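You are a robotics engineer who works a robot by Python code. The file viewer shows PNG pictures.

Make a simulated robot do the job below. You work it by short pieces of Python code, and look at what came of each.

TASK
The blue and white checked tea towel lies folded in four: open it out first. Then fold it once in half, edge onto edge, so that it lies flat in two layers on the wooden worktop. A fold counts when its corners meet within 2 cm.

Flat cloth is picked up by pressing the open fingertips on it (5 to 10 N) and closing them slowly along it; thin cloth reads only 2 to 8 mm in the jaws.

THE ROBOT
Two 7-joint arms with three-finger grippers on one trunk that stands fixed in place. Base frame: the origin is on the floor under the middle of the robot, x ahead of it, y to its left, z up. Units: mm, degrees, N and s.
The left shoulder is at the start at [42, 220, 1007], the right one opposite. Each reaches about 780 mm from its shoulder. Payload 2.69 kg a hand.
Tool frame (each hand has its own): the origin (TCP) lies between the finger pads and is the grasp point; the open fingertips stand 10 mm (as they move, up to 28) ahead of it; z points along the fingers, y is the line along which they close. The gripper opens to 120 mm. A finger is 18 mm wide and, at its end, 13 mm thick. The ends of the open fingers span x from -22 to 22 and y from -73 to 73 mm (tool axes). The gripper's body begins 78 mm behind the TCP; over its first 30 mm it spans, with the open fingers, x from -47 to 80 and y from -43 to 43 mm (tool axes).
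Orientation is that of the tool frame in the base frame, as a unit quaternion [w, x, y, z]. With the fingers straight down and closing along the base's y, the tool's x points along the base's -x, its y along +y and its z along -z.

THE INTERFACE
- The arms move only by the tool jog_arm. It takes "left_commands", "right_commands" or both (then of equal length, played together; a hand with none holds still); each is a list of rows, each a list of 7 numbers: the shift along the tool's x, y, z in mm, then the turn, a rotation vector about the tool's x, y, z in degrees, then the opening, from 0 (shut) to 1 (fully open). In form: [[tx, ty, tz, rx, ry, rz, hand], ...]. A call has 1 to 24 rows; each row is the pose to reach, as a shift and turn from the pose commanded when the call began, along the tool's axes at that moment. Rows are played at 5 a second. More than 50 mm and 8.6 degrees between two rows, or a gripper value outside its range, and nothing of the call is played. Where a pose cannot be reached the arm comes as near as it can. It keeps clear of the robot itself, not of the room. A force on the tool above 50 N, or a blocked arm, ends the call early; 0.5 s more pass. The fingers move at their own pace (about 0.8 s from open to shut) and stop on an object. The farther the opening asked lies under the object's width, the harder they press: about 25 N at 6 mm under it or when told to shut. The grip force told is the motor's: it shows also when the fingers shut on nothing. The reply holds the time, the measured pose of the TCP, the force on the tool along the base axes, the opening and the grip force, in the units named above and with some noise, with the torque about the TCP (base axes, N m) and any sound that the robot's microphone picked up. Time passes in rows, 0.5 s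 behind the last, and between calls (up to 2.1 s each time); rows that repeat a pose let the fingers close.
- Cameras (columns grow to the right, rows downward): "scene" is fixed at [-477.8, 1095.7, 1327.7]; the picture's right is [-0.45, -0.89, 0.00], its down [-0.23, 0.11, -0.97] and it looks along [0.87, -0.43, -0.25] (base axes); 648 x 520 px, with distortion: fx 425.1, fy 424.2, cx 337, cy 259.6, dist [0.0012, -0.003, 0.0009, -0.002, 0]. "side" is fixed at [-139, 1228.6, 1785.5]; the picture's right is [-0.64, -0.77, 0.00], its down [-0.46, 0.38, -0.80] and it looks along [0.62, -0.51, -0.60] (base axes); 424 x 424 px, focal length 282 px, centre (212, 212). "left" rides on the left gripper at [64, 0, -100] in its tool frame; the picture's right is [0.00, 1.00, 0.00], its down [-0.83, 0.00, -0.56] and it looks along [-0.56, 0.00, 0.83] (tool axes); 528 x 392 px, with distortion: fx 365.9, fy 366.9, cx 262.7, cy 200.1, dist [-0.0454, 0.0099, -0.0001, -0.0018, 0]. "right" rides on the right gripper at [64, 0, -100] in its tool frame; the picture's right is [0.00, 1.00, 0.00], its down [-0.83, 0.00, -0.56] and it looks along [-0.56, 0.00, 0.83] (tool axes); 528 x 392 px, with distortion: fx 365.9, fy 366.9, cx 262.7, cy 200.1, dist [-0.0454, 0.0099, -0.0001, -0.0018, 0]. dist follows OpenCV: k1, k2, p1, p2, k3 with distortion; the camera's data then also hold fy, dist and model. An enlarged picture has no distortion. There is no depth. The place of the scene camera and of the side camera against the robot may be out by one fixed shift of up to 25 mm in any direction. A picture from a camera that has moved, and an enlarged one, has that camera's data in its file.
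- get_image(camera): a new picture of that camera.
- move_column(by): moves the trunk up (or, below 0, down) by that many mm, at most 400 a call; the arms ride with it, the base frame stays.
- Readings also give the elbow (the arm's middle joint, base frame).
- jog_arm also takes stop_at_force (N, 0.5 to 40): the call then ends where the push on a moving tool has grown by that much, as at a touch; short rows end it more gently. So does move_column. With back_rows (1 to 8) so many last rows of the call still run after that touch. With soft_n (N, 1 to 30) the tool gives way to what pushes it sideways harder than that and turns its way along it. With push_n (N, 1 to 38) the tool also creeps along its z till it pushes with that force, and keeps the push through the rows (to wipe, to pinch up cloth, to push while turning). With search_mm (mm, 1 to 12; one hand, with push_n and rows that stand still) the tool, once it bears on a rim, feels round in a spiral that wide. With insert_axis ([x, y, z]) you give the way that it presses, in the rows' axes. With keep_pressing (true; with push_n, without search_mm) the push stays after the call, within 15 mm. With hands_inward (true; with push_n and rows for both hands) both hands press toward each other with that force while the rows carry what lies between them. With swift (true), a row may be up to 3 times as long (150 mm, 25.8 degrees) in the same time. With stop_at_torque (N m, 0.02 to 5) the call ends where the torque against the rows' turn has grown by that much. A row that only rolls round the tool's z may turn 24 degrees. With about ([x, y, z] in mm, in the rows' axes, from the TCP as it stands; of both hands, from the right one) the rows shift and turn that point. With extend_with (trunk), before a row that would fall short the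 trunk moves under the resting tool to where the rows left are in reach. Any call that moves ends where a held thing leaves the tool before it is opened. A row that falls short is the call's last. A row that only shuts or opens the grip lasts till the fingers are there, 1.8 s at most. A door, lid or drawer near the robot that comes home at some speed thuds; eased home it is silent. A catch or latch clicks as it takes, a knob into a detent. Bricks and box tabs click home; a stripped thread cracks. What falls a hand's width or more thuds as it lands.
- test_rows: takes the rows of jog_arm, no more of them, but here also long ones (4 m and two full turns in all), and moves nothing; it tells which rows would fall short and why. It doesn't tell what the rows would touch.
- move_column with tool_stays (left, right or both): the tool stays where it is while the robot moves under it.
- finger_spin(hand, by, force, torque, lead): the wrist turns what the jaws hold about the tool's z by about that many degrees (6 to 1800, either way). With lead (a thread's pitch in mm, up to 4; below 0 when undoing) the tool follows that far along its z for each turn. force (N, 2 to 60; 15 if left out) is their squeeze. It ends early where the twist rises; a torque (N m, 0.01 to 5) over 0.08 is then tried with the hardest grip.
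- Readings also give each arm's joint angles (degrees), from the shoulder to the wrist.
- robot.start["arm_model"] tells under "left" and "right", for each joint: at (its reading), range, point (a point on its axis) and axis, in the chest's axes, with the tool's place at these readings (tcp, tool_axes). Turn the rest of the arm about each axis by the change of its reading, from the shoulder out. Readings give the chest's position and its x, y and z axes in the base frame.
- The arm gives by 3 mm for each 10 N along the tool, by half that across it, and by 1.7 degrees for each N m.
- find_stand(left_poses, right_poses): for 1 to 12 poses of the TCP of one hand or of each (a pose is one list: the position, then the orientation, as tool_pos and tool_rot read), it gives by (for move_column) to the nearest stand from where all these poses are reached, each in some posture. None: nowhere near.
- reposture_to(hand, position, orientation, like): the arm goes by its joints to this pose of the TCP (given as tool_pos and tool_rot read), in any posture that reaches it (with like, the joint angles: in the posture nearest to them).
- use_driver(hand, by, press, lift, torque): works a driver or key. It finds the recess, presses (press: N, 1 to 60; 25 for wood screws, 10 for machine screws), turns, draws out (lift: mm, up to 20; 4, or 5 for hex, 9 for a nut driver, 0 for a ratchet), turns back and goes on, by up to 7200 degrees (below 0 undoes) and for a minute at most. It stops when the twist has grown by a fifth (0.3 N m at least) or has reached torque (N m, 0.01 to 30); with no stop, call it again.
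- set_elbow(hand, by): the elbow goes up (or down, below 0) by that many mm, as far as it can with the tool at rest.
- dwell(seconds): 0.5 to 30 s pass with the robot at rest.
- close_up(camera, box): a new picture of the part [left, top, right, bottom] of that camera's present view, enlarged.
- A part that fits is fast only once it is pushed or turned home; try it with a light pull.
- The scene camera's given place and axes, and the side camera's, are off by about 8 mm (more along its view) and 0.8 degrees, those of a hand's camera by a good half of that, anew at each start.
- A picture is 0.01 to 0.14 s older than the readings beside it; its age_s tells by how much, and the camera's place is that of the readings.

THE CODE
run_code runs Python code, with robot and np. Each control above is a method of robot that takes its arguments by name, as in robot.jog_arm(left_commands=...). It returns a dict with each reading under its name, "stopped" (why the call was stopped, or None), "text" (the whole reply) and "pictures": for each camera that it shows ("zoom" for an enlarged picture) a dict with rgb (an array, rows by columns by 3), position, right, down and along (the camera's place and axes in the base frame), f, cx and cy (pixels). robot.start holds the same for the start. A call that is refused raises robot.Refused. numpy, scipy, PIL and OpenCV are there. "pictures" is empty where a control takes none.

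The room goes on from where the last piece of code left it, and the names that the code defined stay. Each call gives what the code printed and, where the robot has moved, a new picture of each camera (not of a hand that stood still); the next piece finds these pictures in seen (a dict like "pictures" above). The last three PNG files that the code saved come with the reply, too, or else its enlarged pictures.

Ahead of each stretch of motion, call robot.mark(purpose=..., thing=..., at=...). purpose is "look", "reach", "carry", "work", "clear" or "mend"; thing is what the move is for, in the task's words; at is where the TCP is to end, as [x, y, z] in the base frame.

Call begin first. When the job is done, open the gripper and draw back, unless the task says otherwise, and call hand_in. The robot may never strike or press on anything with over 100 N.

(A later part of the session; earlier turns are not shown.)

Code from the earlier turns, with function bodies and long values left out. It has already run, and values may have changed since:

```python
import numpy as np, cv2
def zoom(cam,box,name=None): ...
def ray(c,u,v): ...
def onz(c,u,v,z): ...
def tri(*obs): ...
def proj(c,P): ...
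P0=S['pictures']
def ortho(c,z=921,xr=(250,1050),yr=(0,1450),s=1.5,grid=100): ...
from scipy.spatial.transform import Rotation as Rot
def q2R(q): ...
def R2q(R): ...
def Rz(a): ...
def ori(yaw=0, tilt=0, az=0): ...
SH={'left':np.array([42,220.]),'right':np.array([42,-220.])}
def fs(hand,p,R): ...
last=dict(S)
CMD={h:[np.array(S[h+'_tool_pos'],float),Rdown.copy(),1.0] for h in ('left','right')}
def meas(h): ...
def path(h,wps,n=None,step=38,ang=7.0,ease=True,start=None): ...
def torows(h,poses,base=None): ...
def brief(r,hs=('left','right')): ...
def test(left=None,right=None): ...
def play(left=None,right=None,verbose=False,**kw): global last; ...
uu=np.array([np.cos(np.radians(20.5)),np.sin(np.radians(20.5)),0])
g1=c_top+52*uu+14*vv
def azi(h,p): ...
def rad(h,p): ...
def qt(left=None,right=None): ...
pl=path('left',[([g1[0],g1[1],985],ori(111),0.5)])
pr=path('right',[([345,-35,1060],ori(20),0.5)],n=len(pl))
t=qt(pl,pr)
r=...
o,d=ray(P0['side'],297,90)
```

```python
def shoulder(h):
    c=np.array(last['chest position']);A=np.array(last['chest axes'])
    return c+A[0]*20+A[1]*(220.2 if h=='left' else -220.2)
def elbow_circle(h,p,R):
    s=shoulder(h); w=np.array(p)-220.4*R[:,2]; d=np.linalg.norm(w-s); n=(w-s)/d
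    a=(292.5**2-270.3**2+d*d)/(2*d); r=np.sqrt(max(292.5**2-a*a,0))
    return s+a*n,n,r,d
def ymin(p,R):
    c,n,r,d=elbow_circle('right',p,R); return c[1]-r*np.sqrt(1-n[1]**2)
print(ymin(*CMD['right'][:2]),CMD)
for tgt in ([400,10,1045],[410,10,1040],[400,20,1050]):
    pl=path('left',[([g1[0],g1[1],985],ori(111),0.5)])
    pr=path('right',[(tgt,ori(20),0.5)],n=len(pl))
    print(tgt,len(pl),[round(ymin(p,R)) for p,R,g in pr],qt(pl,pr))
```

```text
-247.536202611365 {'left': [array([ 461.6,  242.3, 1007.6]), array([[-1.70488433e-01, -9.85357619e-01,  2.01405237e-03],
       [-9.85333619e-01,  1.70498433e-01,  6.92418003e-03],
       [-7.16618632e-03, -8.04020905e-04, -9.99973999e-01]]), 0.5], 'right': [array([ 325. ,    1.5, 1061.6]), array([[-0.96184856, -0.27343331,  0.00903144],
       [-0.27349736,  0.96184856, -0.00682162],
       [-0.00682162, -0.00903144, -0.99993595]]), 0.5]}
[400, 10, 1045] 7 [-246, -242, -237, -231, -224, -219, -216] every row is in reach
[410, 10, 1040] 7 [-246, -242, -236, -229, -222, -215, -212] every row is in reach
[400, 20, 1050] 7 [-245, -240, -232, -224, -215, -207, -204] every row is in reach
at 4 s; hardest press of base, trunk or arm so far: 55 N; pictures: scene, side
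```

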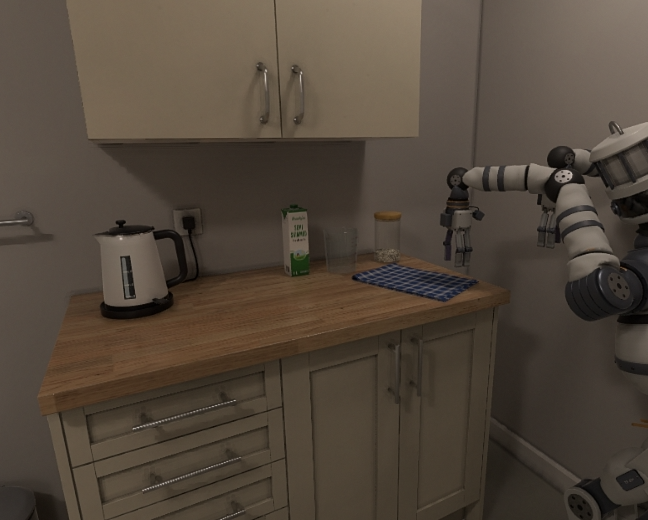

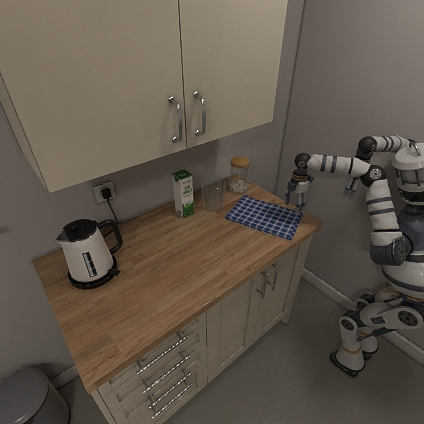

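```python
L=robot.get_image(camera='left')['pictures']['left']
for uv in ((120,362),(370,268),(297,0),(335,82),(317,0),(364,100)): print(uv,onz(L,*uv,926).round(1))
pl=path('left',[([g1[0],g1[1],985],ori(111),0.5)],n=8)
pr=path('right',[([400,10,1045],ori(20),0.5)],n=8)
robot.mark(purpose='mend',thing='right elbow off the wall, left hand on to the tea towel',at=[float(g1[0]),float(g1[1]),985.])
r=play(pl,pr); print(r['text'][-600:])
```

```text
(120, 362) [625.5 446.8 926. ]
(370, 268) [408.6 368.4 926. ]
(297, 0) [438.2 196.7 926. ]
(335, 82) [424.3 236.  926. ]
(317, 0) [429.5 198.2 926. ]
(364, 100) [410.2 247.6 926. ]
t 6.5 stopped: None
  left [495.1, 172.5, 984.7] [0.0, 0.823, -0.568, -0.003] F [0.2, -0.5, 0.3] gap 59.6 grip 0.1 
    J [163.7, -23.5, -29.2, 67.7, 35.0, -85.2, 95.6] elb [230.2, 116.4, 1205.1]
  right [399.2, 8.9, 1043.8] [0.0, -0.171, 0.985, 0.001] F [-0.4, -0.4, -1.2] gap 60.0 grip 0.0 
    J [151.9, 4.6, 83.3, 67.6, -51.8, -101.9, 45.0] elb [268.6, -216.5, 1190.1]
0.0, -0.171, 0.985, 0.001]
right_contact_force: [-0.4, -0.4, -1.2]
right_torque: [0.02, -0.01, 0.02]
right_finger_gap: 60.0
right_grip_force: 0.0
right_joint angles: [151.9, 4.6, 83.3, 67.6, -51.8, -101.9, 45.0]
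right_elbow: [268.6, -216.5, 1190.1]
left joints allow a turn about the tool's z of: [310.0, -70.0]
right joints allow a turn about the tool's z of: [140.0, -220.0]
trunk travel left (down, up): [-375.0, 63.0]
chest position: [24.4, -1.2, 1014.6]
chest axes: [[0.9265, 0.0, -0.3763], [0.0, 1.0, 0.0], [0.3763, 0.0, 0.9265]]
hardest press of base, trunk or arm so far: 55 N
stops so far: 1
at 7 s; hardest press of base, trunk or arm so far: 55 N; pictures: scene, right, left, side
```

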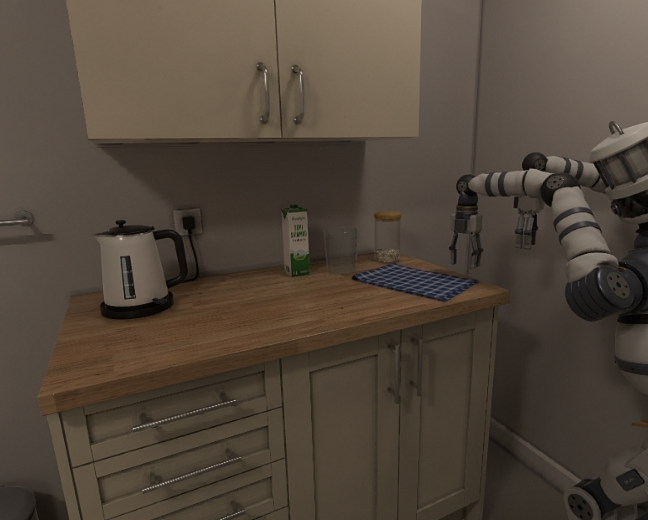

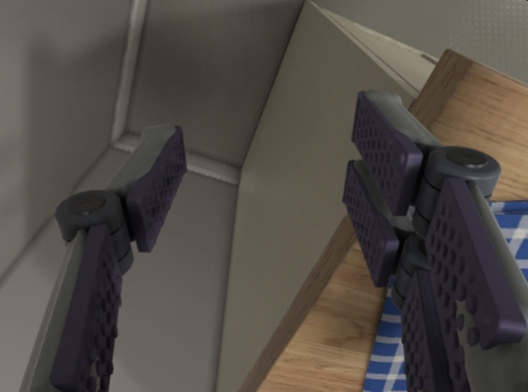

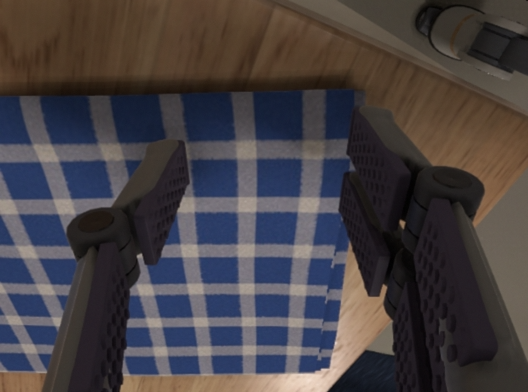

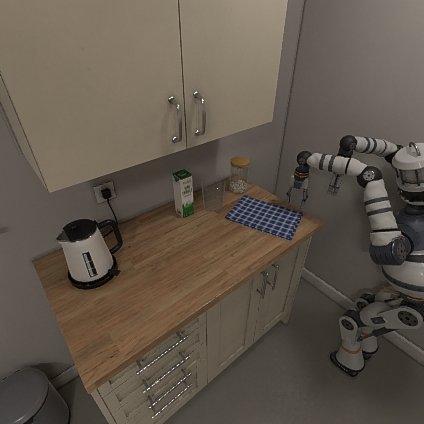

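```python
L=robot.get_image(camera='left')['pictures']['left']
p,R=meas('left')
def intool(h,P):
    p,R=meas(h); return (R.T@(np.array(P)-p)).round(1)
for uv in ((10,96),(350,90),(355,91),(318,360),(330,366),(20,372)): 
    P=onz(L,*uv,926); print(uv,P.round(1),intool('left',P))
# fingertip offset ahead of TCP, from the tip corners in the picture
for uv,y in (((182,141),-29.8),((352,112),29.8),((347,173),29.8)):
    o,d=ray(L,*uv); o=R.T@(o-p); d=R.T@d; print((o+d*(y-o[1])/d[1]).round(1))
za=zoom('left',[130,60,430,285],'a.png')
```

```text
(10, 96) [604.7 198.4 926. ] [  15.  -111.8   58.2]
(350, 90) [463.6 143.4 926. ] [16.3 39.6 58.8]
(355, 91) [461.3 143.  926. ] [15.9 41.9 58.8]
(318, 360) [388.7 333.  926. ] [-187.5   42.4   59.8]
(330, 366) [376.4 337.2 926. ] [-195.8   52.4   59.8]
(20, 372) [601.6 432.4 926. ] [-204.9 -192.    59.1]
[  6.3 -29.8  27.8]
[23.7 29.8 11.5]
[ 3.7 29.8  7.3]
at 7 s; hardest press of base, trunk or arm so far: 55 N; pictures: a.png
```

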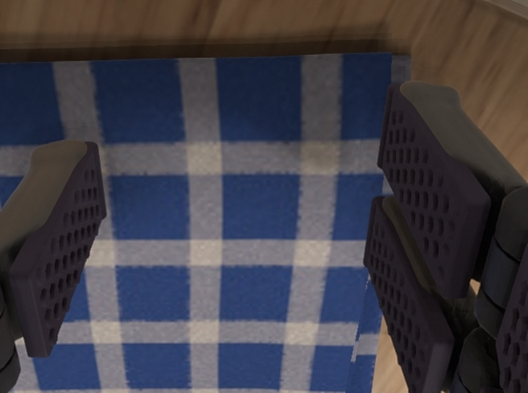

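```python
g=np.array([495.1,172.5,0])+12*uu
R1=ori(111)
robot.mark(purpose='reach',thing='tea towel, folded corner of the top half',at=[float(g[0]),float(g[1]),945.])
pl=[(np.r_[CMD['left'][0][:2]*0.4+g[:2]*0.6,972],R1,0.5),(np.r_[g[:2],960],R1,0.5)]+[(np.r_[g[:2],z],R1,0.5) for z in np.arange(956,933,-3.)]
r=play(pl,stop_at_force=3)
za=zoom('left',[130,60,430,285],'a.png')
```

```text
t 9.8 stopped: stopped in row 10 (left hand): the force on the tool changed by as much as was asked; the commanded pose now lies on the row's line, as far along as the tool got
  left [506.3, 174.8, 940.9] [0.0, 0.823, -0.568, -0.004] F [0.3, -0.2, 1.8] gap 59.6 grip 0.1 
    J [162.5, -15.9, -14.9, 69.3, 22.2, -75.0, 102.9] elb [243.4, 146.8, 1206.9]
at 10 s; hardest press of base, trunk or arm so far: 55 N; pictures: scene, left, side, a.png
```

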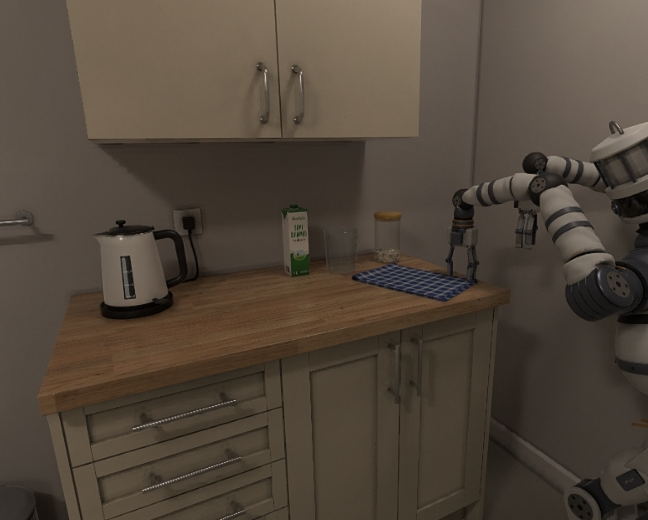

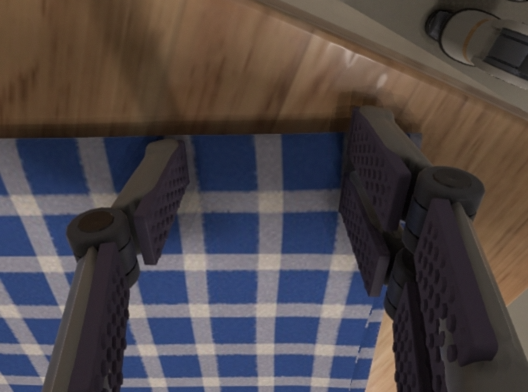

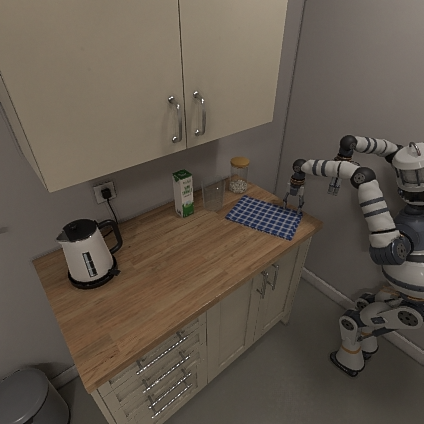

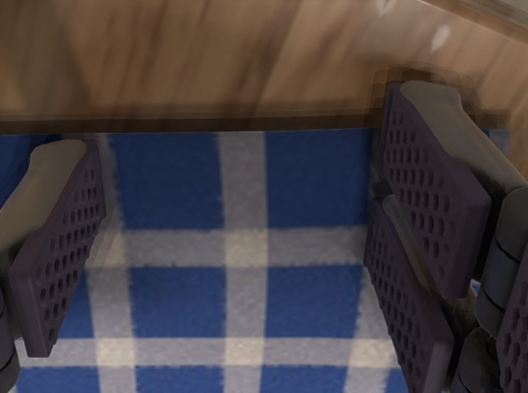

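```python
robot.mark(purpose='work',thing='tea towel: pinch up the top half',at=[506.,175.,945.])
p0,R0,_=CMD['left']
gs=[0.5,0.5]+list(np.linspace(0.5,0,13)[1:])+[0,0]
r=play([(p0,R0,x) for x in gs],push_n=5)
za=zoom('left',[150,70,390,250],'a.png'); zb=zoom('scene',[420,250,500,314],'b.png')
```

```text
t 14.3 stopped: None
  left [506.1, 174.5, 940.4] [-0.002, 0.823, -0.568, -0.001] F [1.5, 0.6, 4.6] gap 3.6 grip 25.3 
    J [162.9, -16.1, -14.8, 70.2, 22.3, -74.2, 102.7] elb [238.7, 149.5, 1208.1]
at 14 s; hardest press of base, trunk or arm so far: 55 N; pictures: scene, left, side, a.png, b.png
```

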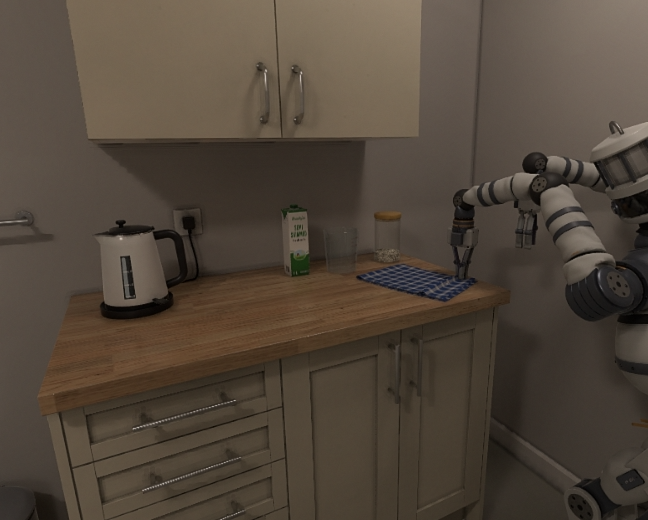

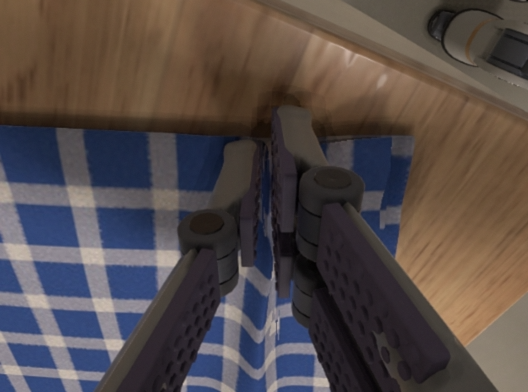

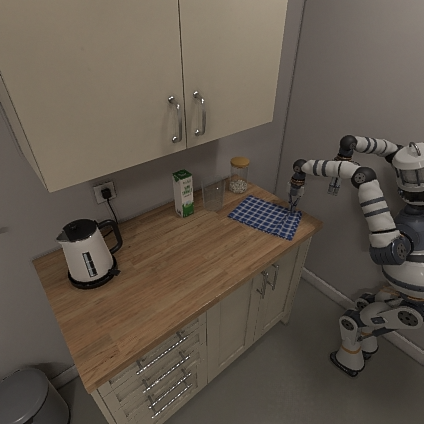

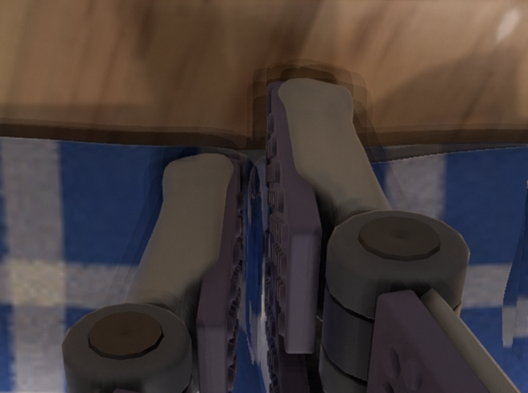

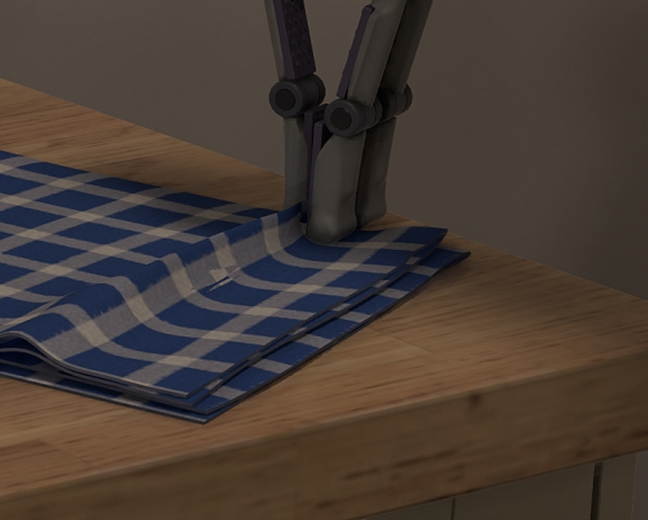

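```python
za=zoom('scene',[400,272,460,320],'a.png'); zb=zoom('side',[255,200,311,256],'b.png'); zc=zoom('left',[220,120,320,195],'c.png')
```

```text
at 14 s; hardest press of base, trunk or arm so far: 55 N; pictures: a.png, b.png, c.png
```

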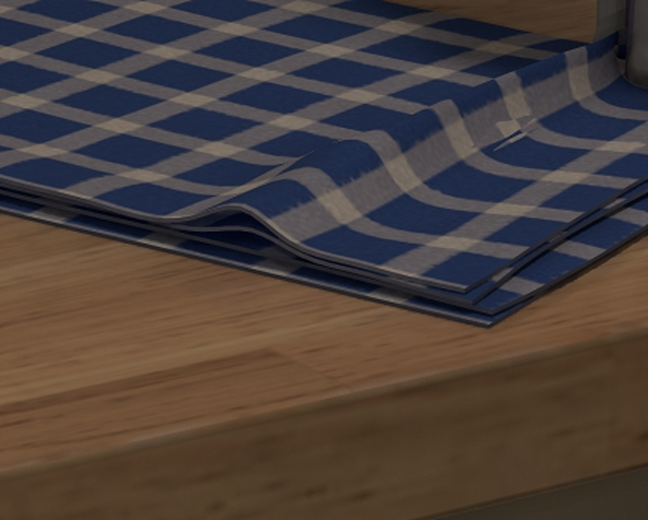

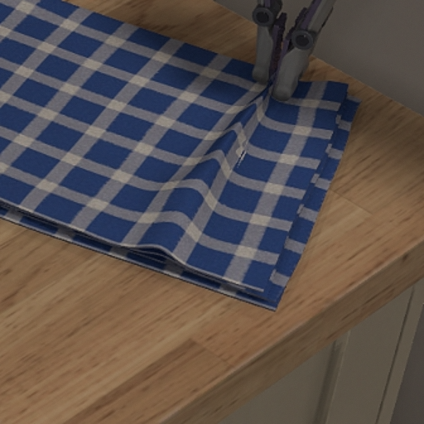

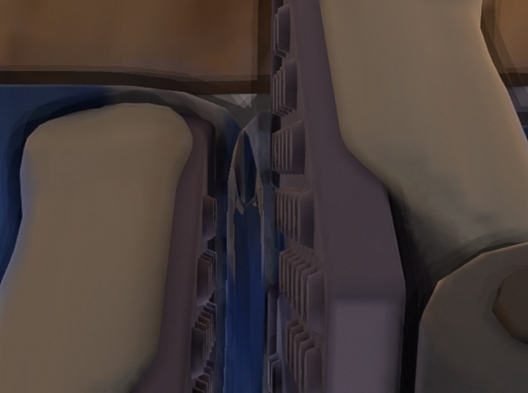

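```python
robot.mark(purpose='work',thing='tea towel: lift the top half off',at=[512.,190.,1010.])
pl=path('left',[([506,176,965],ori(111),0),([512,190,1010],ori(109),0)],n=7)
r=play(pl)
za=zoom('scene',[390,225,510,321],'a.png'); zb=zoom('side',[240,170,320,250],'b.png')
```

```text
t 16.1 stopped: None
  left [511.7, 190.7, 1008.2] [0.001, 0.814, -0.582, -0.001] F [-0.5, 0.7, 0.2] gap 3.6 grip 24.7 
    J [163.0, -12.0, -16.5, 56.1, 19.5, -87.8, 102.2] elb [245.7, 166.8, 1213.6]
at 16 s; hardest press of base, trunk or arm so far: 55 N; pictures: scene, left, side, a.png, b.png
```

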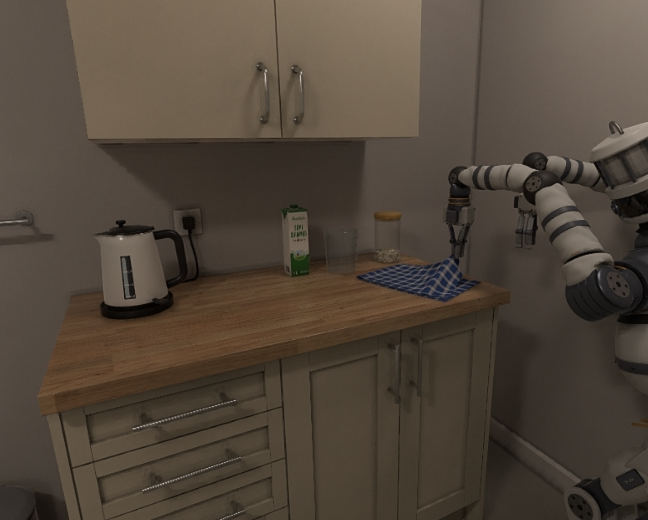

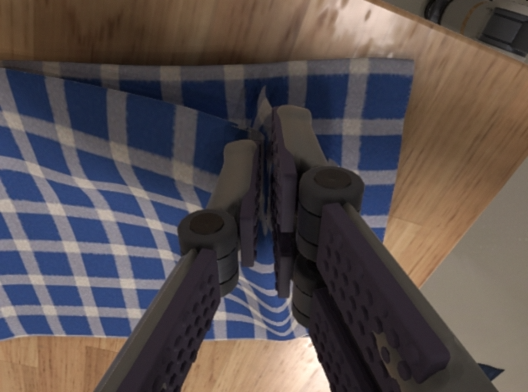

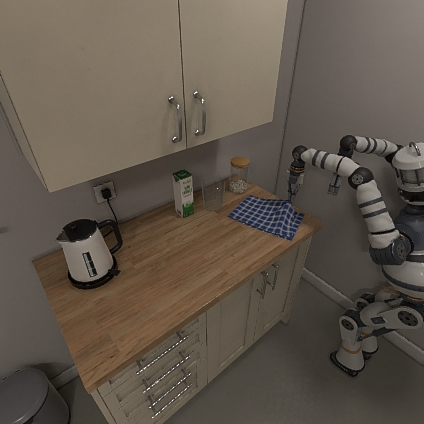

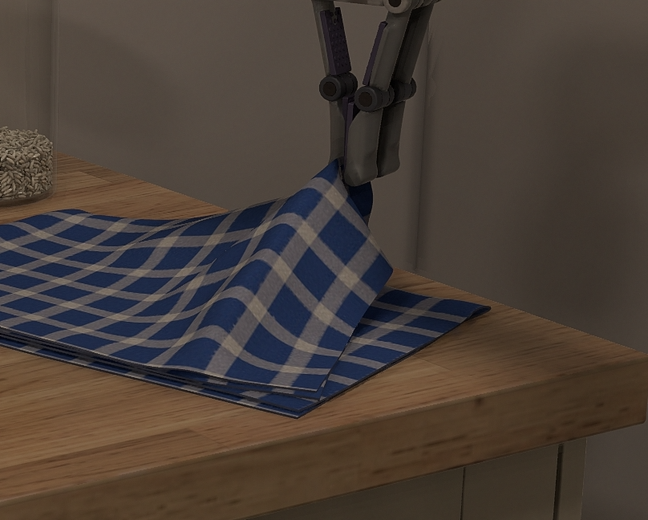

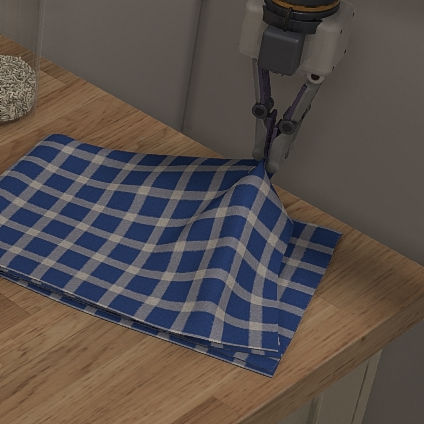

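```python
ZT=919.
L=robot.get_image(camera='left')['pictures']['left']
cb=onz(L,414,60,921); e=onz(L,60,64,921); e2=onz(L,388,235,921)
print(cb,e,e2,np.degrees(np.arctan2(*(e-cb)[1::-1])))
ua=np.degrees(np.arctan2(*(e-cb)[1::-1])); ub=np.array([np.cos(np.radians(ua)),np.sin(np.radians(ua)),0]); vb=np.array([-ub[1],ub[0],0])
g2=cb+32*ub+36*vb; print(g2,rad('right',g2),azi('right',g2))
pl=path('left',[([530,290,1075],ori(85,15,10),0),([550,420,1090],ori(55,28,22),0)])
for tilt in (12,15,18):
    R2=ori(ua,tilt,ua)
    pr=path('right',[([410,50,1040],ori(20,5,ua),0.5),(np.r_[g2[:2]-45*R2[:2,2],985],R2,0.5),(np.r_[g2[:2]-20*R2[:2,2],940],R2,0.5)],n=len(pl))
    print(tilt,len(pl),[round(ymin(p,R)) for p,R,g in pr],qt(pl,pr))
```

```text
[447.26805926 143.83946684 921.        ] [614.79371194 201.87222895 921.        ] [404.23771266 247.36537034 921.        ] 19.106658395934613
[465.72140984 188.33074522 921.        ] 588.4503637942954 43.940307322507216
12 11 [-210, -196, -174, -142, -105, -58, -24, -19, -18, -17, -17] right hand would fall short: row 6, 7, 8, 9, 10, 11 (row 6: the arm would meet the robot's body; short by 14.0 mm and 1.0 degrees; no clear posture reaches the last pose from here; it does with the tool turned by [13.0, -7.0, 2.0] degrees about the base axes; with extend_with the robot looks for a place from which the rows are in reach)
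15 11 [-210, -196, -175, -146, -113, -78, -44, -27, -43, -52, -56] right hand would fall short: row 6, 7, 8, 9, 10, 11 (row 6: the arm would meet the robot's body; short by 4.0 mm and 0.0 degrees; no clear posture reaches the last pose from here; it does with the tool turned by [13.0, -7.0, 3.0] degrees about the base axes; with extend_with the robot looks for a place from which the rows are in reach)
18 11 [-210, -196, -176, -150, -121, -92, -70, -64, -68, -72, -74] right hand would fall short: row 7, 8, 9, 10, 11 (row 7: the arm would meet the robot's body; short by 16.0 mm and 1.0 degrees; no clear posture reaches the last pose from here; it does with the tool turned by [13.0, 5.0, 5.0] degrees about the base axes; with extend_with the robot looks for a place from which the rows are in reach)
at 19 s; hardest press of base, trunk or arm so far: 55 N; pictures: scene, side
```

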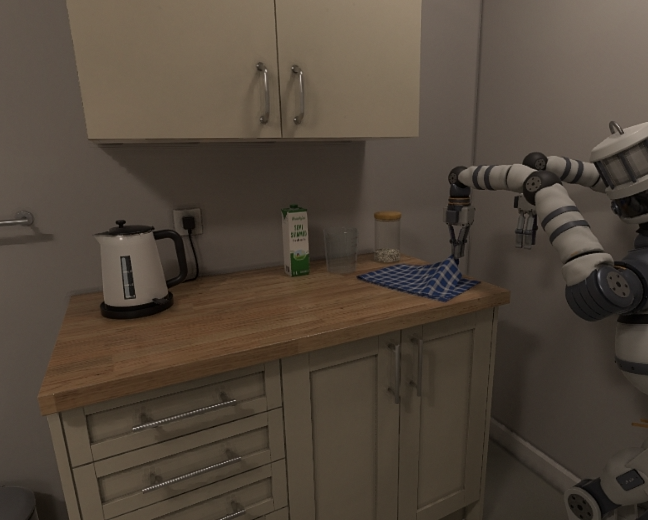

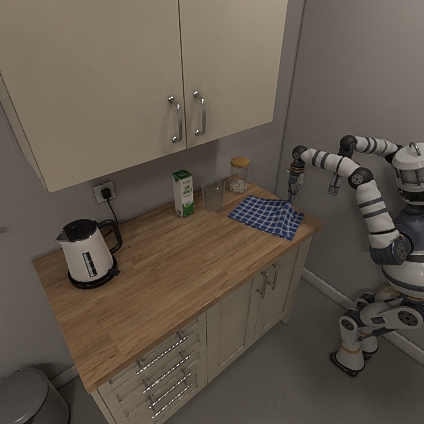

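```python
TIP=20.
def tcp_from_tip(tip,R,d=TIP): return np.array(tip,float)-d*R[:,2]
for tipxy in ([466,188],[462,170]):
  for az in (35,45,55,70):
    for tilt in (12,15,18,21,24,27,30):
        R2=ori(az,tilt,az); t0=tcp_from_tip([*tipxy,922],R2)
        pr=path('right',[([410,50,1040],ori(20,8,az),0.5),(t0-45*R2[:,2],R2,0.5),(t0,R2,0.5)],n=len(pl))
        t=qt(pl,pr)
        if 'every' in t: break
    print(tipxy,az,tilt,t[:100],(t0-220*R2[:,2]).round())
```

```text
[466, 188] 35 21 every row is in reach [ 396.  139. 1146.]
[466, 188] 45 18 every row is in reach [ 414.  136. 1150.]
[466, 188] 55 18 every row is in reach [ 423.  127. 1150.]
[466, 188] 70 18 every row is in reach [ 441.  118. 1150.]
[462, 170] 35 15 every row is in reach [ 411.  134. 1154.]
[462, 170] 45 15 every row is in reach [ 418.  126. 1154.]
[462, 170] 55 15 every row is in reach [ 426.  119. 1154.]
[462, 170] 70 15 every row is in reach [ 441.  112. 1154.]
at 21 s; hardest press of base, trunk or arm so far: 55 N; pictures: scene, side
```

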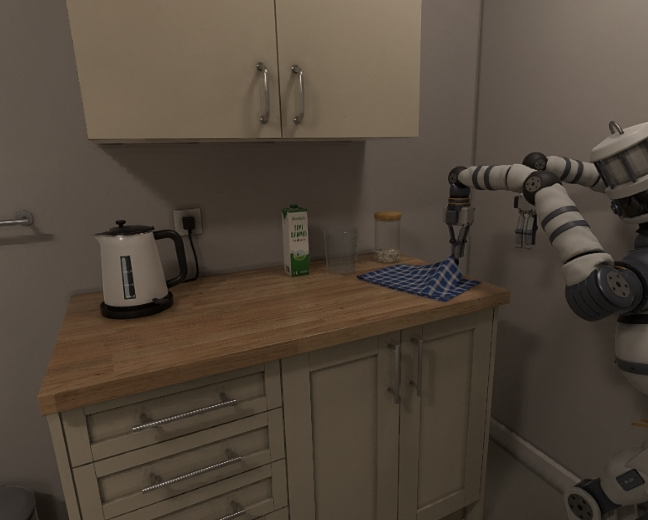

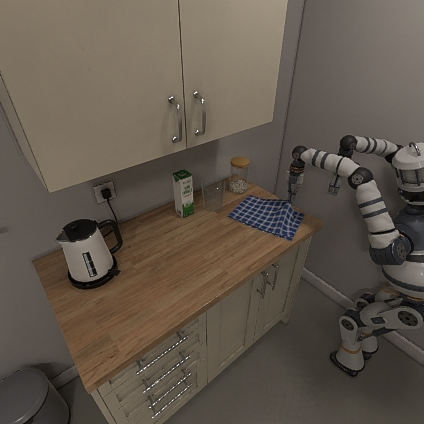

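```python
def Rx(a): return Rot.from_euler('x',a,degrees=True).as_matrix()
def lev(tilt,gap,cap=9): return -min(np.degrees(np.arctan(13*np.tan(np.radians(abs(tilt)))/(gap+13))),cap*max(1,abs(tilt)/20))
R2b=ori(45,20,45); R2=R2b@Rx(lev(20,50)); c2=np.r_[(cb+42*ub+40*vb)[:2],924]
t0=tcp_from_tip(c2,R2)
pl=path('left',[([530,290,1075],ori(85,15,10),0),([550,420,1090],ori(55,28,22),0)],n=14)
pr=path('right',[([410,45,1040],ori(24,7,45),0.47),(t0-40*R2[:,2],R2,0.42)],n=14)
t=qt(pl,pr); print(t,t0,min(ymin(p,R) for p,R,g in pr))
if 'every' in t:
    robot.mark(purpose='work',thing='tea towel: peel the top half aside, right hand to the bottom half',at=[550.,420.,1090.])
    r=play(pl,pr)
    za=zoom('scene',[340,180,530,332],'a.png'); zb=zoom('side',[210,150,330,270],'b.png')
```

```text
every row is in reach [470.09705859 189.5011934  942.74106984] -214.7102668004182
t 27.0 stopped: None
  left [551.6, 420.1, 1089.2] [0.24, -0.449, 0.861, -0.025] F [-0.4, 0.2, -0.6] gap 3.6 grip 24.5 
    J [169.4, 5.0, -31.3, 55.6, 16.2, -65.9, 25.9] elb [217.2, 260.2, 1241.5]
  right [460.4, 176.8, 979.2] [0.147, -0.385, 0.905, 0.1] F [-0.2, 0.6, 0.0] gap 50.1 grip 0.1 
    J [140.3, -15.4, 83.8, 48.7, -63.1, -77.5, 18.6] elb [280.2, -116.2, 1136.4]
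at 27 s; hardest press of base, trunk or arm so far: 55 N; pictures: scene, right, left, side, a.png, b.png
```

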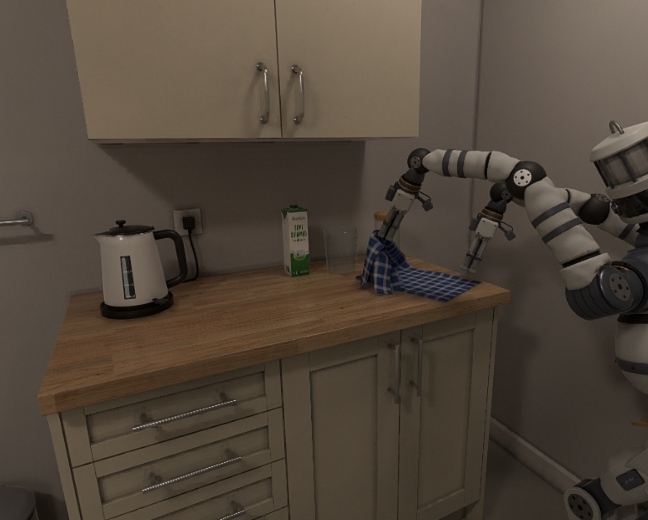

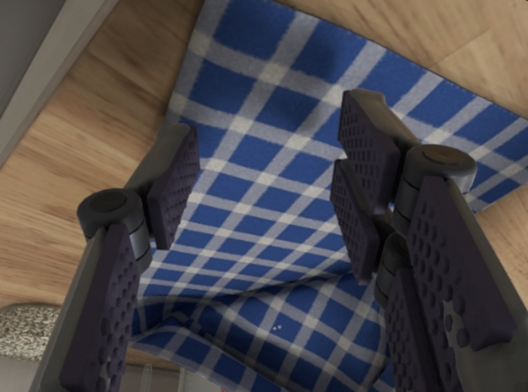

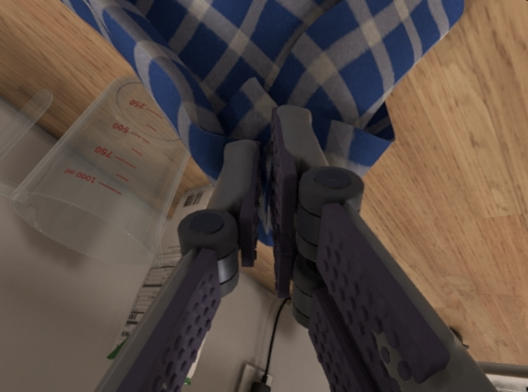

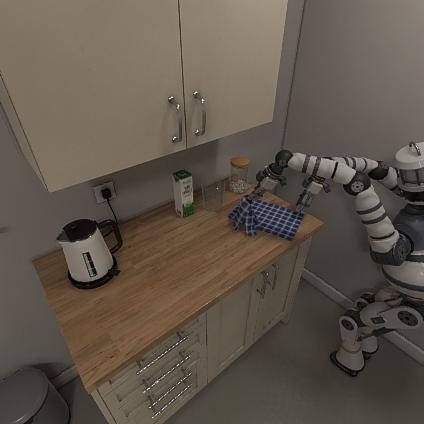

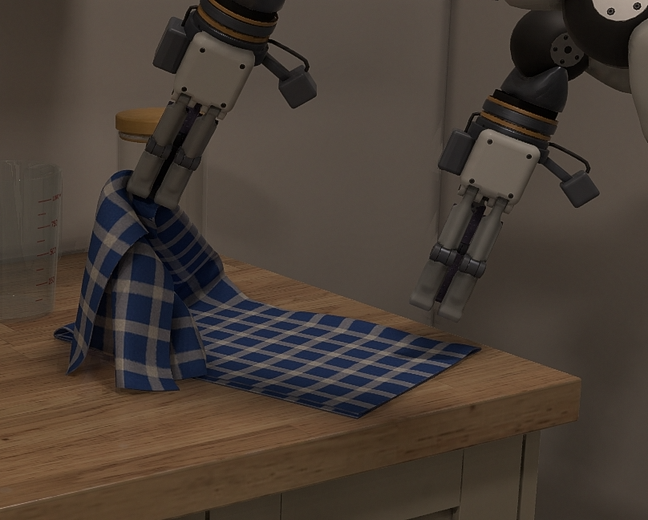

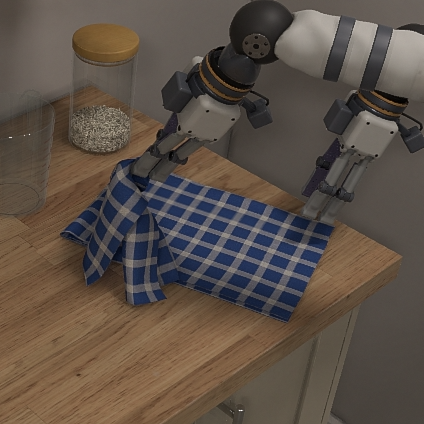

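```python
Rr=robot.get_image(camera='right')['pictures']['right']
A=[onz(Rr,*uv,922) for uv in ((204,0),(165,120),(268,0),(510,112))]
print([a.round(1) for a in A])
def meet(a,b,c,d):
    s=np.linalg.solve(np.c_[(b-a)[:2],(c-d)[:2]],(c-a)[:2]); return a+s[0]*(b-a)
cb2=meet(*A); print(cb2)
c2=np.r_[(cb2+42*ub+41*vb)[:2],921]; t0=tcp_from_tip(c2,R2); print(c2,t0)
pr=[(t0-d*R2[:,2],R2,0.42) for d in (28,18,14,11,8,5,2,-1,-4)]
print(qt(None,pr))
robot.mark(purpose='reach',thing='tea towel, folded corner of the bottom half',at=[float(x) for x in t0])
r=play(None,pr,stop_at_force=3); print(r['right_torque'])
```

```text
[array([450.6, 140.3, 922. ]), array([503.5, 161.9, 922. ]), array([435.1, 155.6, 922. ]), array([386.1, 276.1, 922. ])]
[442.68468352 137.08240886 922.        ]
[468.95050434 189.57151874 921.        ] [465.18635514 183.6890463  939.74106984]
every row is in reach
t 30.6 stopped: stopped in row 9 (right hand): the force on the tool changed by as much as was asked; the commanded pose now lies on the row's line, as far along as the tool got
  right [463.7, 181.5, 945.5] [0.148, -0.386, 0.905, 0.101] F [-0.3, 0.0, 1.6] gap 50.0 grip 0.0 
    J [136.9, -15.1, 82.6, 52.2, -66.1, -73.8, 20.9] elb [293.9, -117.9, 1120.6]
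[0.01, 0.0, 0.01]
at 31 s; hardest press of base, trunk or arm so far: 55 N; pictures: scene, right, side
```

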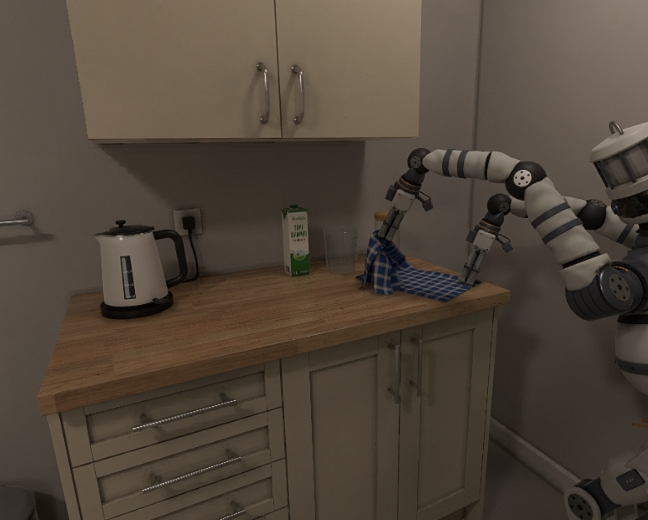

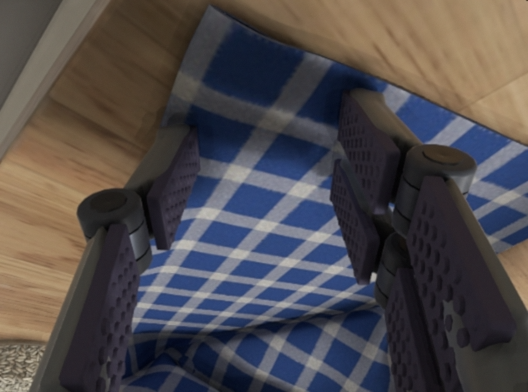

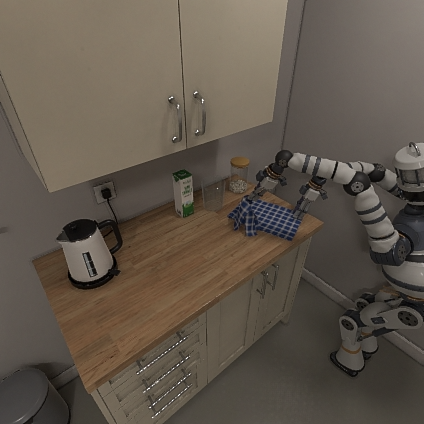

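```python
def pinch_rows(h,Rb,tilt,g0,n=11,hold=2):
    p0,R0,_=CMD[h]; tip=p0+TIP*R0[:,2]; out=[]
    for x in [g0]*hold+list(np.linspace(g0,0,n+1)[1:])+[0,0]:
        R=Rb@Rx(lev(tilt,x*120)); out.append((tip-TIP*R[:,2],R,x))
    return out
robot.mark(purpose='work',thing='tea towel: pinch up the bottom half',at=[464.,182.,945.])
r=play(None,pinch_rows('right',R2b,20,0.42),push_n=6); print(r['right_torque'])
za=zoom('right',[150,20,390,200],'a.png'); zb=zoom('scene',[420,250,500,314],'b.png')
```

```text
t 40.1 stopped: None
  right [464.5, 182.6, 943.7] [0.128, -0.39, 0.901, 0.14] F [0.6, -0.3, 5.7] gap 1.5 grip 8.0 
    J [134.9, -13.8, 83.7, 50.4, -63.0, -73.5, 17.0] elb [298.0, -124.9, 1109.6]
[-0.03, 0.11, 0.02]
at 40 s; hardest press of base, trunk or arm so far: 55 N; pictures: scene, right, side, a.png, b.png
```

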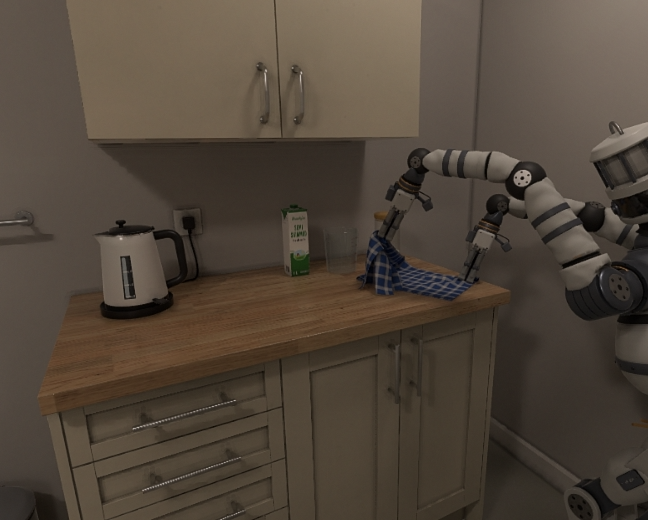

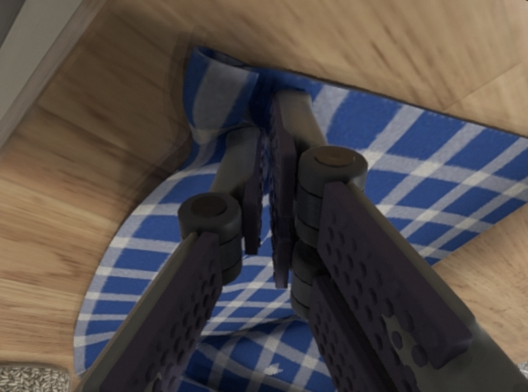

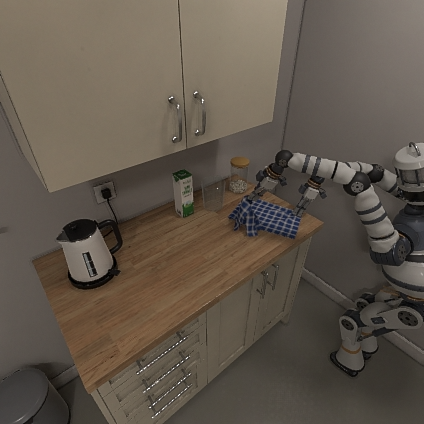

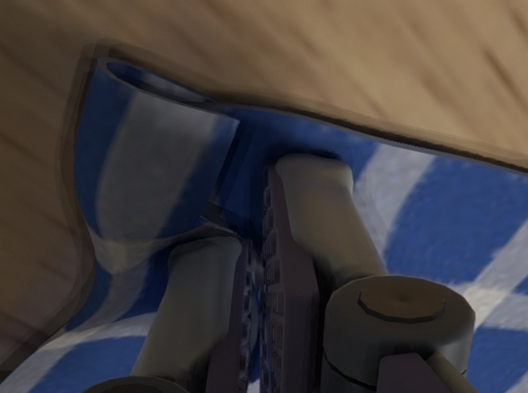

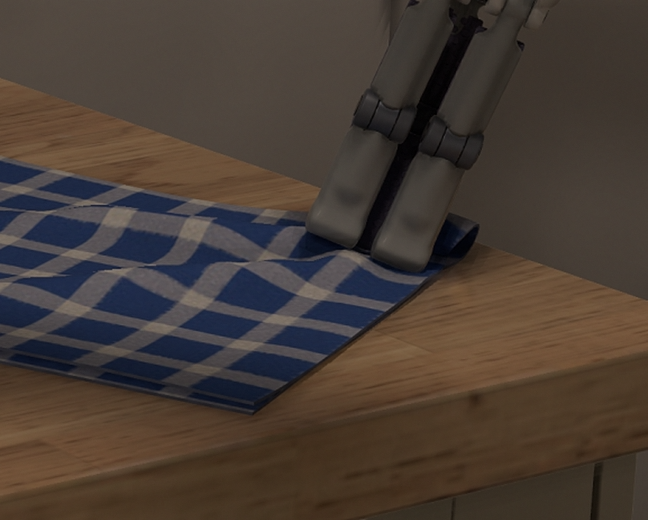

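```python
r=robot.dwell(seconds=0.5); last=r; brief(r,('right',))
za=zoom('right',[215,90,325,172],'a.png'); zb=zoom('side',[270,190,320,240],'b.png'); zc=zoom('right',[200,170,340,275],'c.png')
```

```text
t 40.7 stopped: None
  right [464.4, 182.5, 943.7] [0.128, -0.39, 0.901, 0.14] F [1.0, 0.8, 5.7] gap 1.5 grip 8.0 
    J [134.9, -13.7, 83.7, 50.4, -63.0, -73.4, 17.0] elb [298.0, -124.9, 1109.6]
at 41 s; hardest press of base, trunk or arm so far: 55 N; pictures: scene, side, a.png, b.png, c.png
```

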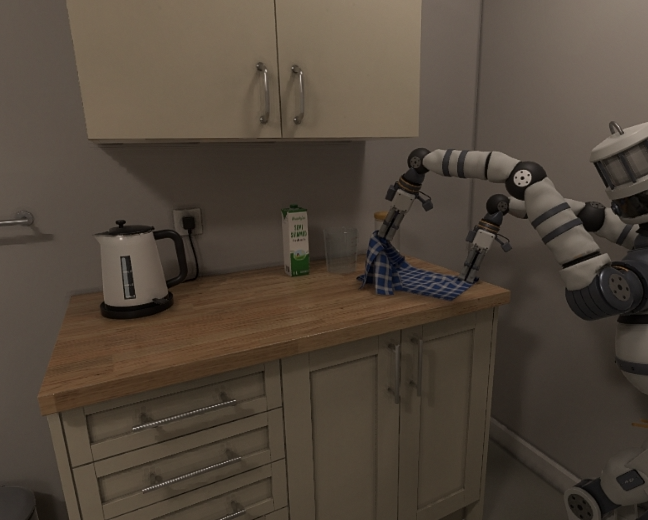

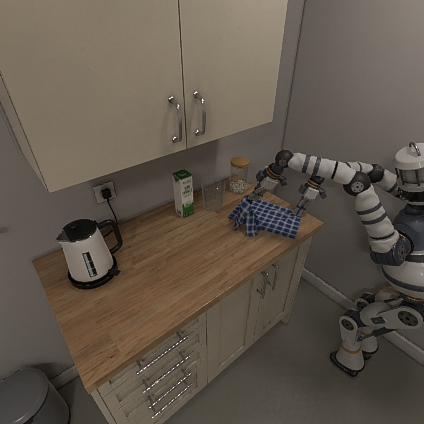

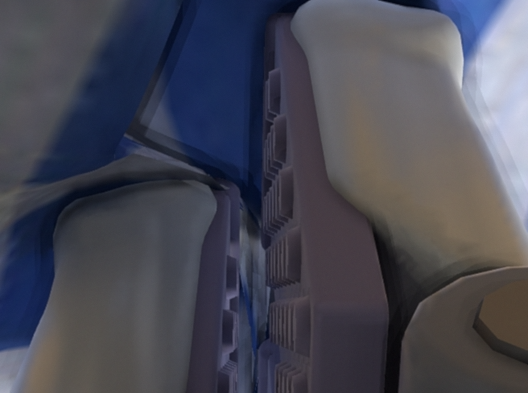

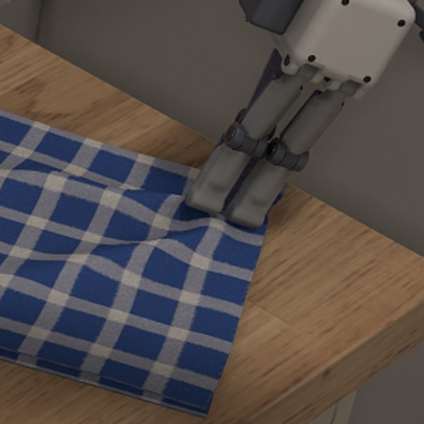

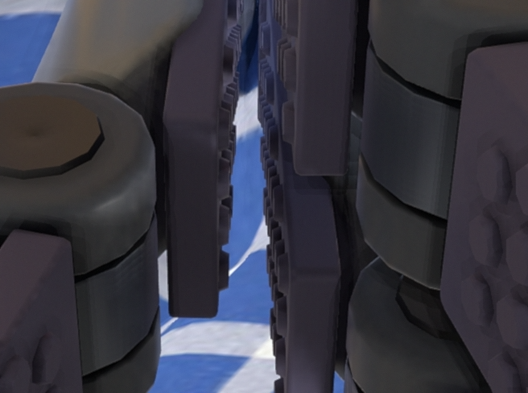

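```python
robot.mark(purpose='work',thing='tea towel: lift the bottom half by its crease',at=[455.,172.,1000.])
pr=path('right',[([461,178,965],R2b@Rx(-6),0),([455,172,1000],ori(50,21,45),0)],n=6)
print(qt(None,pr))
r=play(None,pr)
za=zoom('right',[150,20,390,200],'a.png'); zb=zoom('scene',[410,230,510,310],'b.png')
```

```text
every row is in reach
t 42.8 stopped: None
  right [456.7, 172.4, 997.8] [0.172, -0.417, 0.89, 0.063] F [-0.1, 1.2, -0.8] gap 1.0 grip 7.2 
    J [144.6, -14.7, 82.8, 52.2, -63.6, -77.7, 17.2] elb [277.4, -119.3, 1151.8]
at 43 s; hardest press of base, trunk or arm so far: 55 N; pictures: scene, right, side, a.png, b.png
```

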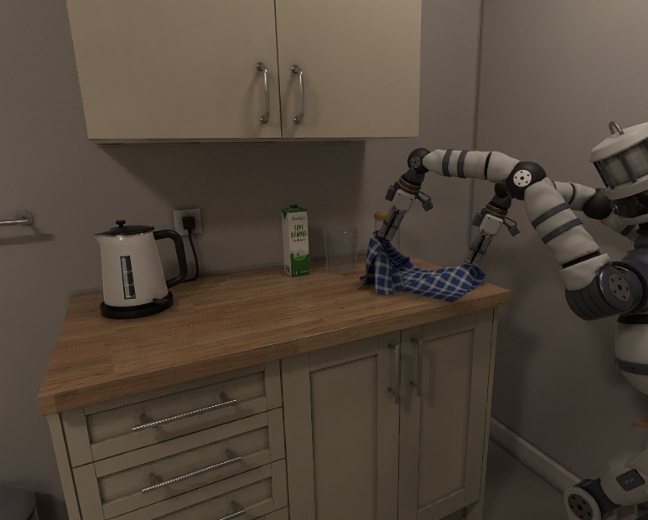

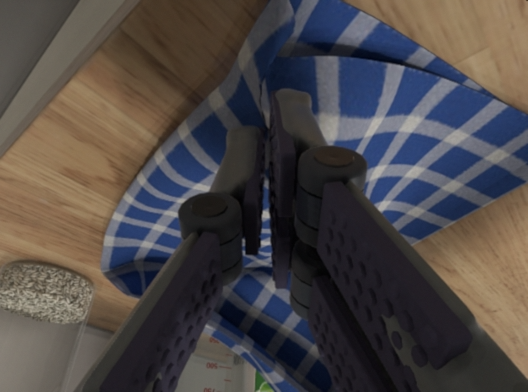

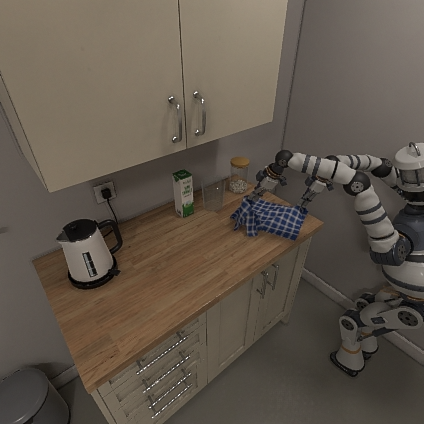

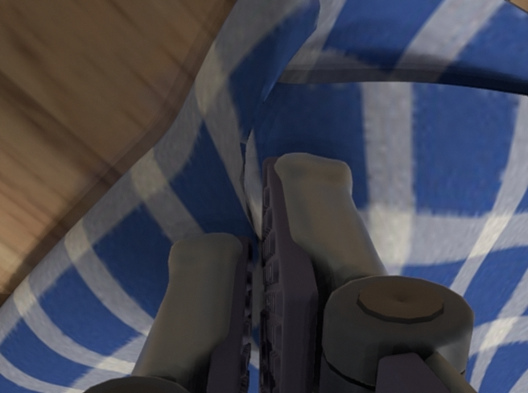

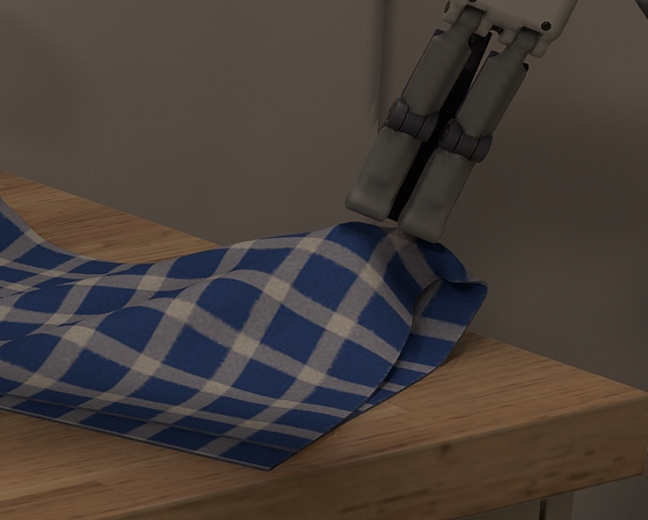

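```python
n=22
pl=path('left',[([470,555,1190],ori(28,42,38),0),([345,675,1235],ori(0,50,52),0)],n=n)
pr=path('right',[([410,180,1130],ori(75,36,47),0),([335,185,1235],ori(100,48,50),0)],n=n)
print(qt(pl,pr),min(ymin(p,R) for p,R,g in pr),[round(np.linalg.norm(a[0]-b[0])) for a,b in zip(pl,pr)])
sl=pl[-1];sr=pr[-1]
pl2=path('left',[([430,675,1140],ori(0,46,48),0),([510,672,1035],ori(0,44,44),0),([555,668,962],ori(0,44,41),0)],n=16,start=sl)
pr2=path('right',[([420,186,1140],ori(100,42,46),0),([495,186,1035],ori(100,36,42),0),([535,185,958],ori(100,36,40),0)],n=16,start=sr)
print(qt(pl+pl2,pr+pr2),min(ymin(p,R) for p,R,g in pr2))
```

```text
every row is in reach -176.96230734466837 [284, 292, 303, 313, 324, 334, 345, 355, 365, 375, 386, 396, 406, 416, 427, 437, 447, 458, 468, 479, 486, 490]
every row is in reach -176.45520316208504
at 45 s; hardest press of base, trunk or arm so far: 55 N; pictures: scene, side
```

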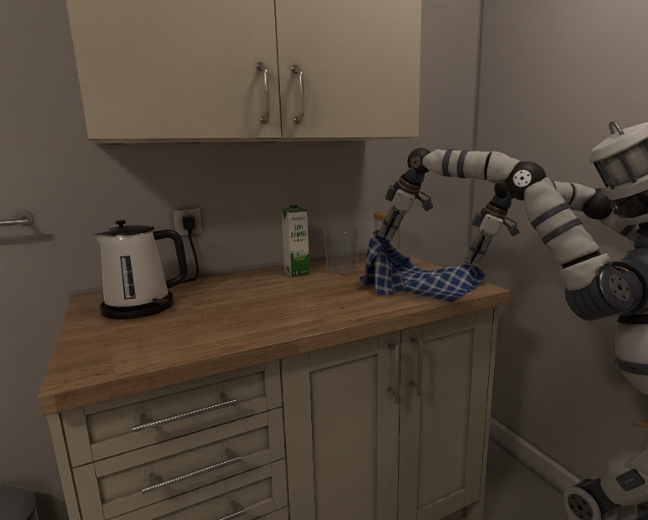

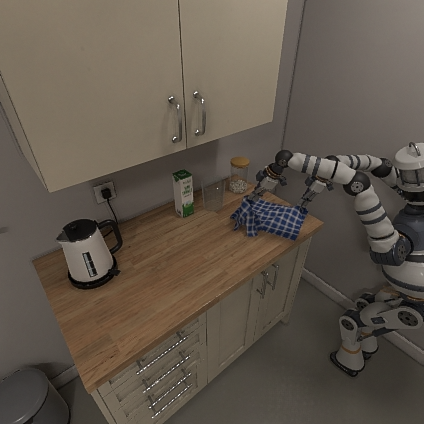

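```python
robot.mark(purpose='work',thing='tea towel: undo the last fold, hands apart',at=[345.,675.,1235.])
r=play(pl,pr)
za=zoom('scene',[290,110,560,326],'a.png'); zb=zoom('side',[190,110,360,280],'b.png')
```

```text
t 46.9 stopped: stopped in row 7 (right hand): the held thing left the tool; the commanded pose is now the measured one
  left [524.7, 472.5, 1132.5] [0.275, -0.367, 0.888, 0.038] F [-0.1, -1.6, 0.1] gap 3.6 grip 25.8 
    J [169.8, 4.0, -45.6, 51.8, 24.6, -69.2, 6.6] elb [211.3, 259.2, 1242.2]
  right [444.8, 176.5, 1045.7] [0.223, -0.481, 0.846, 0.058] F [0.4, -0.1, -0.1] gap 0.0 grip 0.1 
    J [149.8, -12.1, 86.3, 55.9, -64.4, -76.7, 11.4] elb [263.8, -132.2, 1175.9]
at 47 s; hardest press of base, trunk or arm so far: 55 N; pictures: scene, right, left, side, a.png, b.png
```

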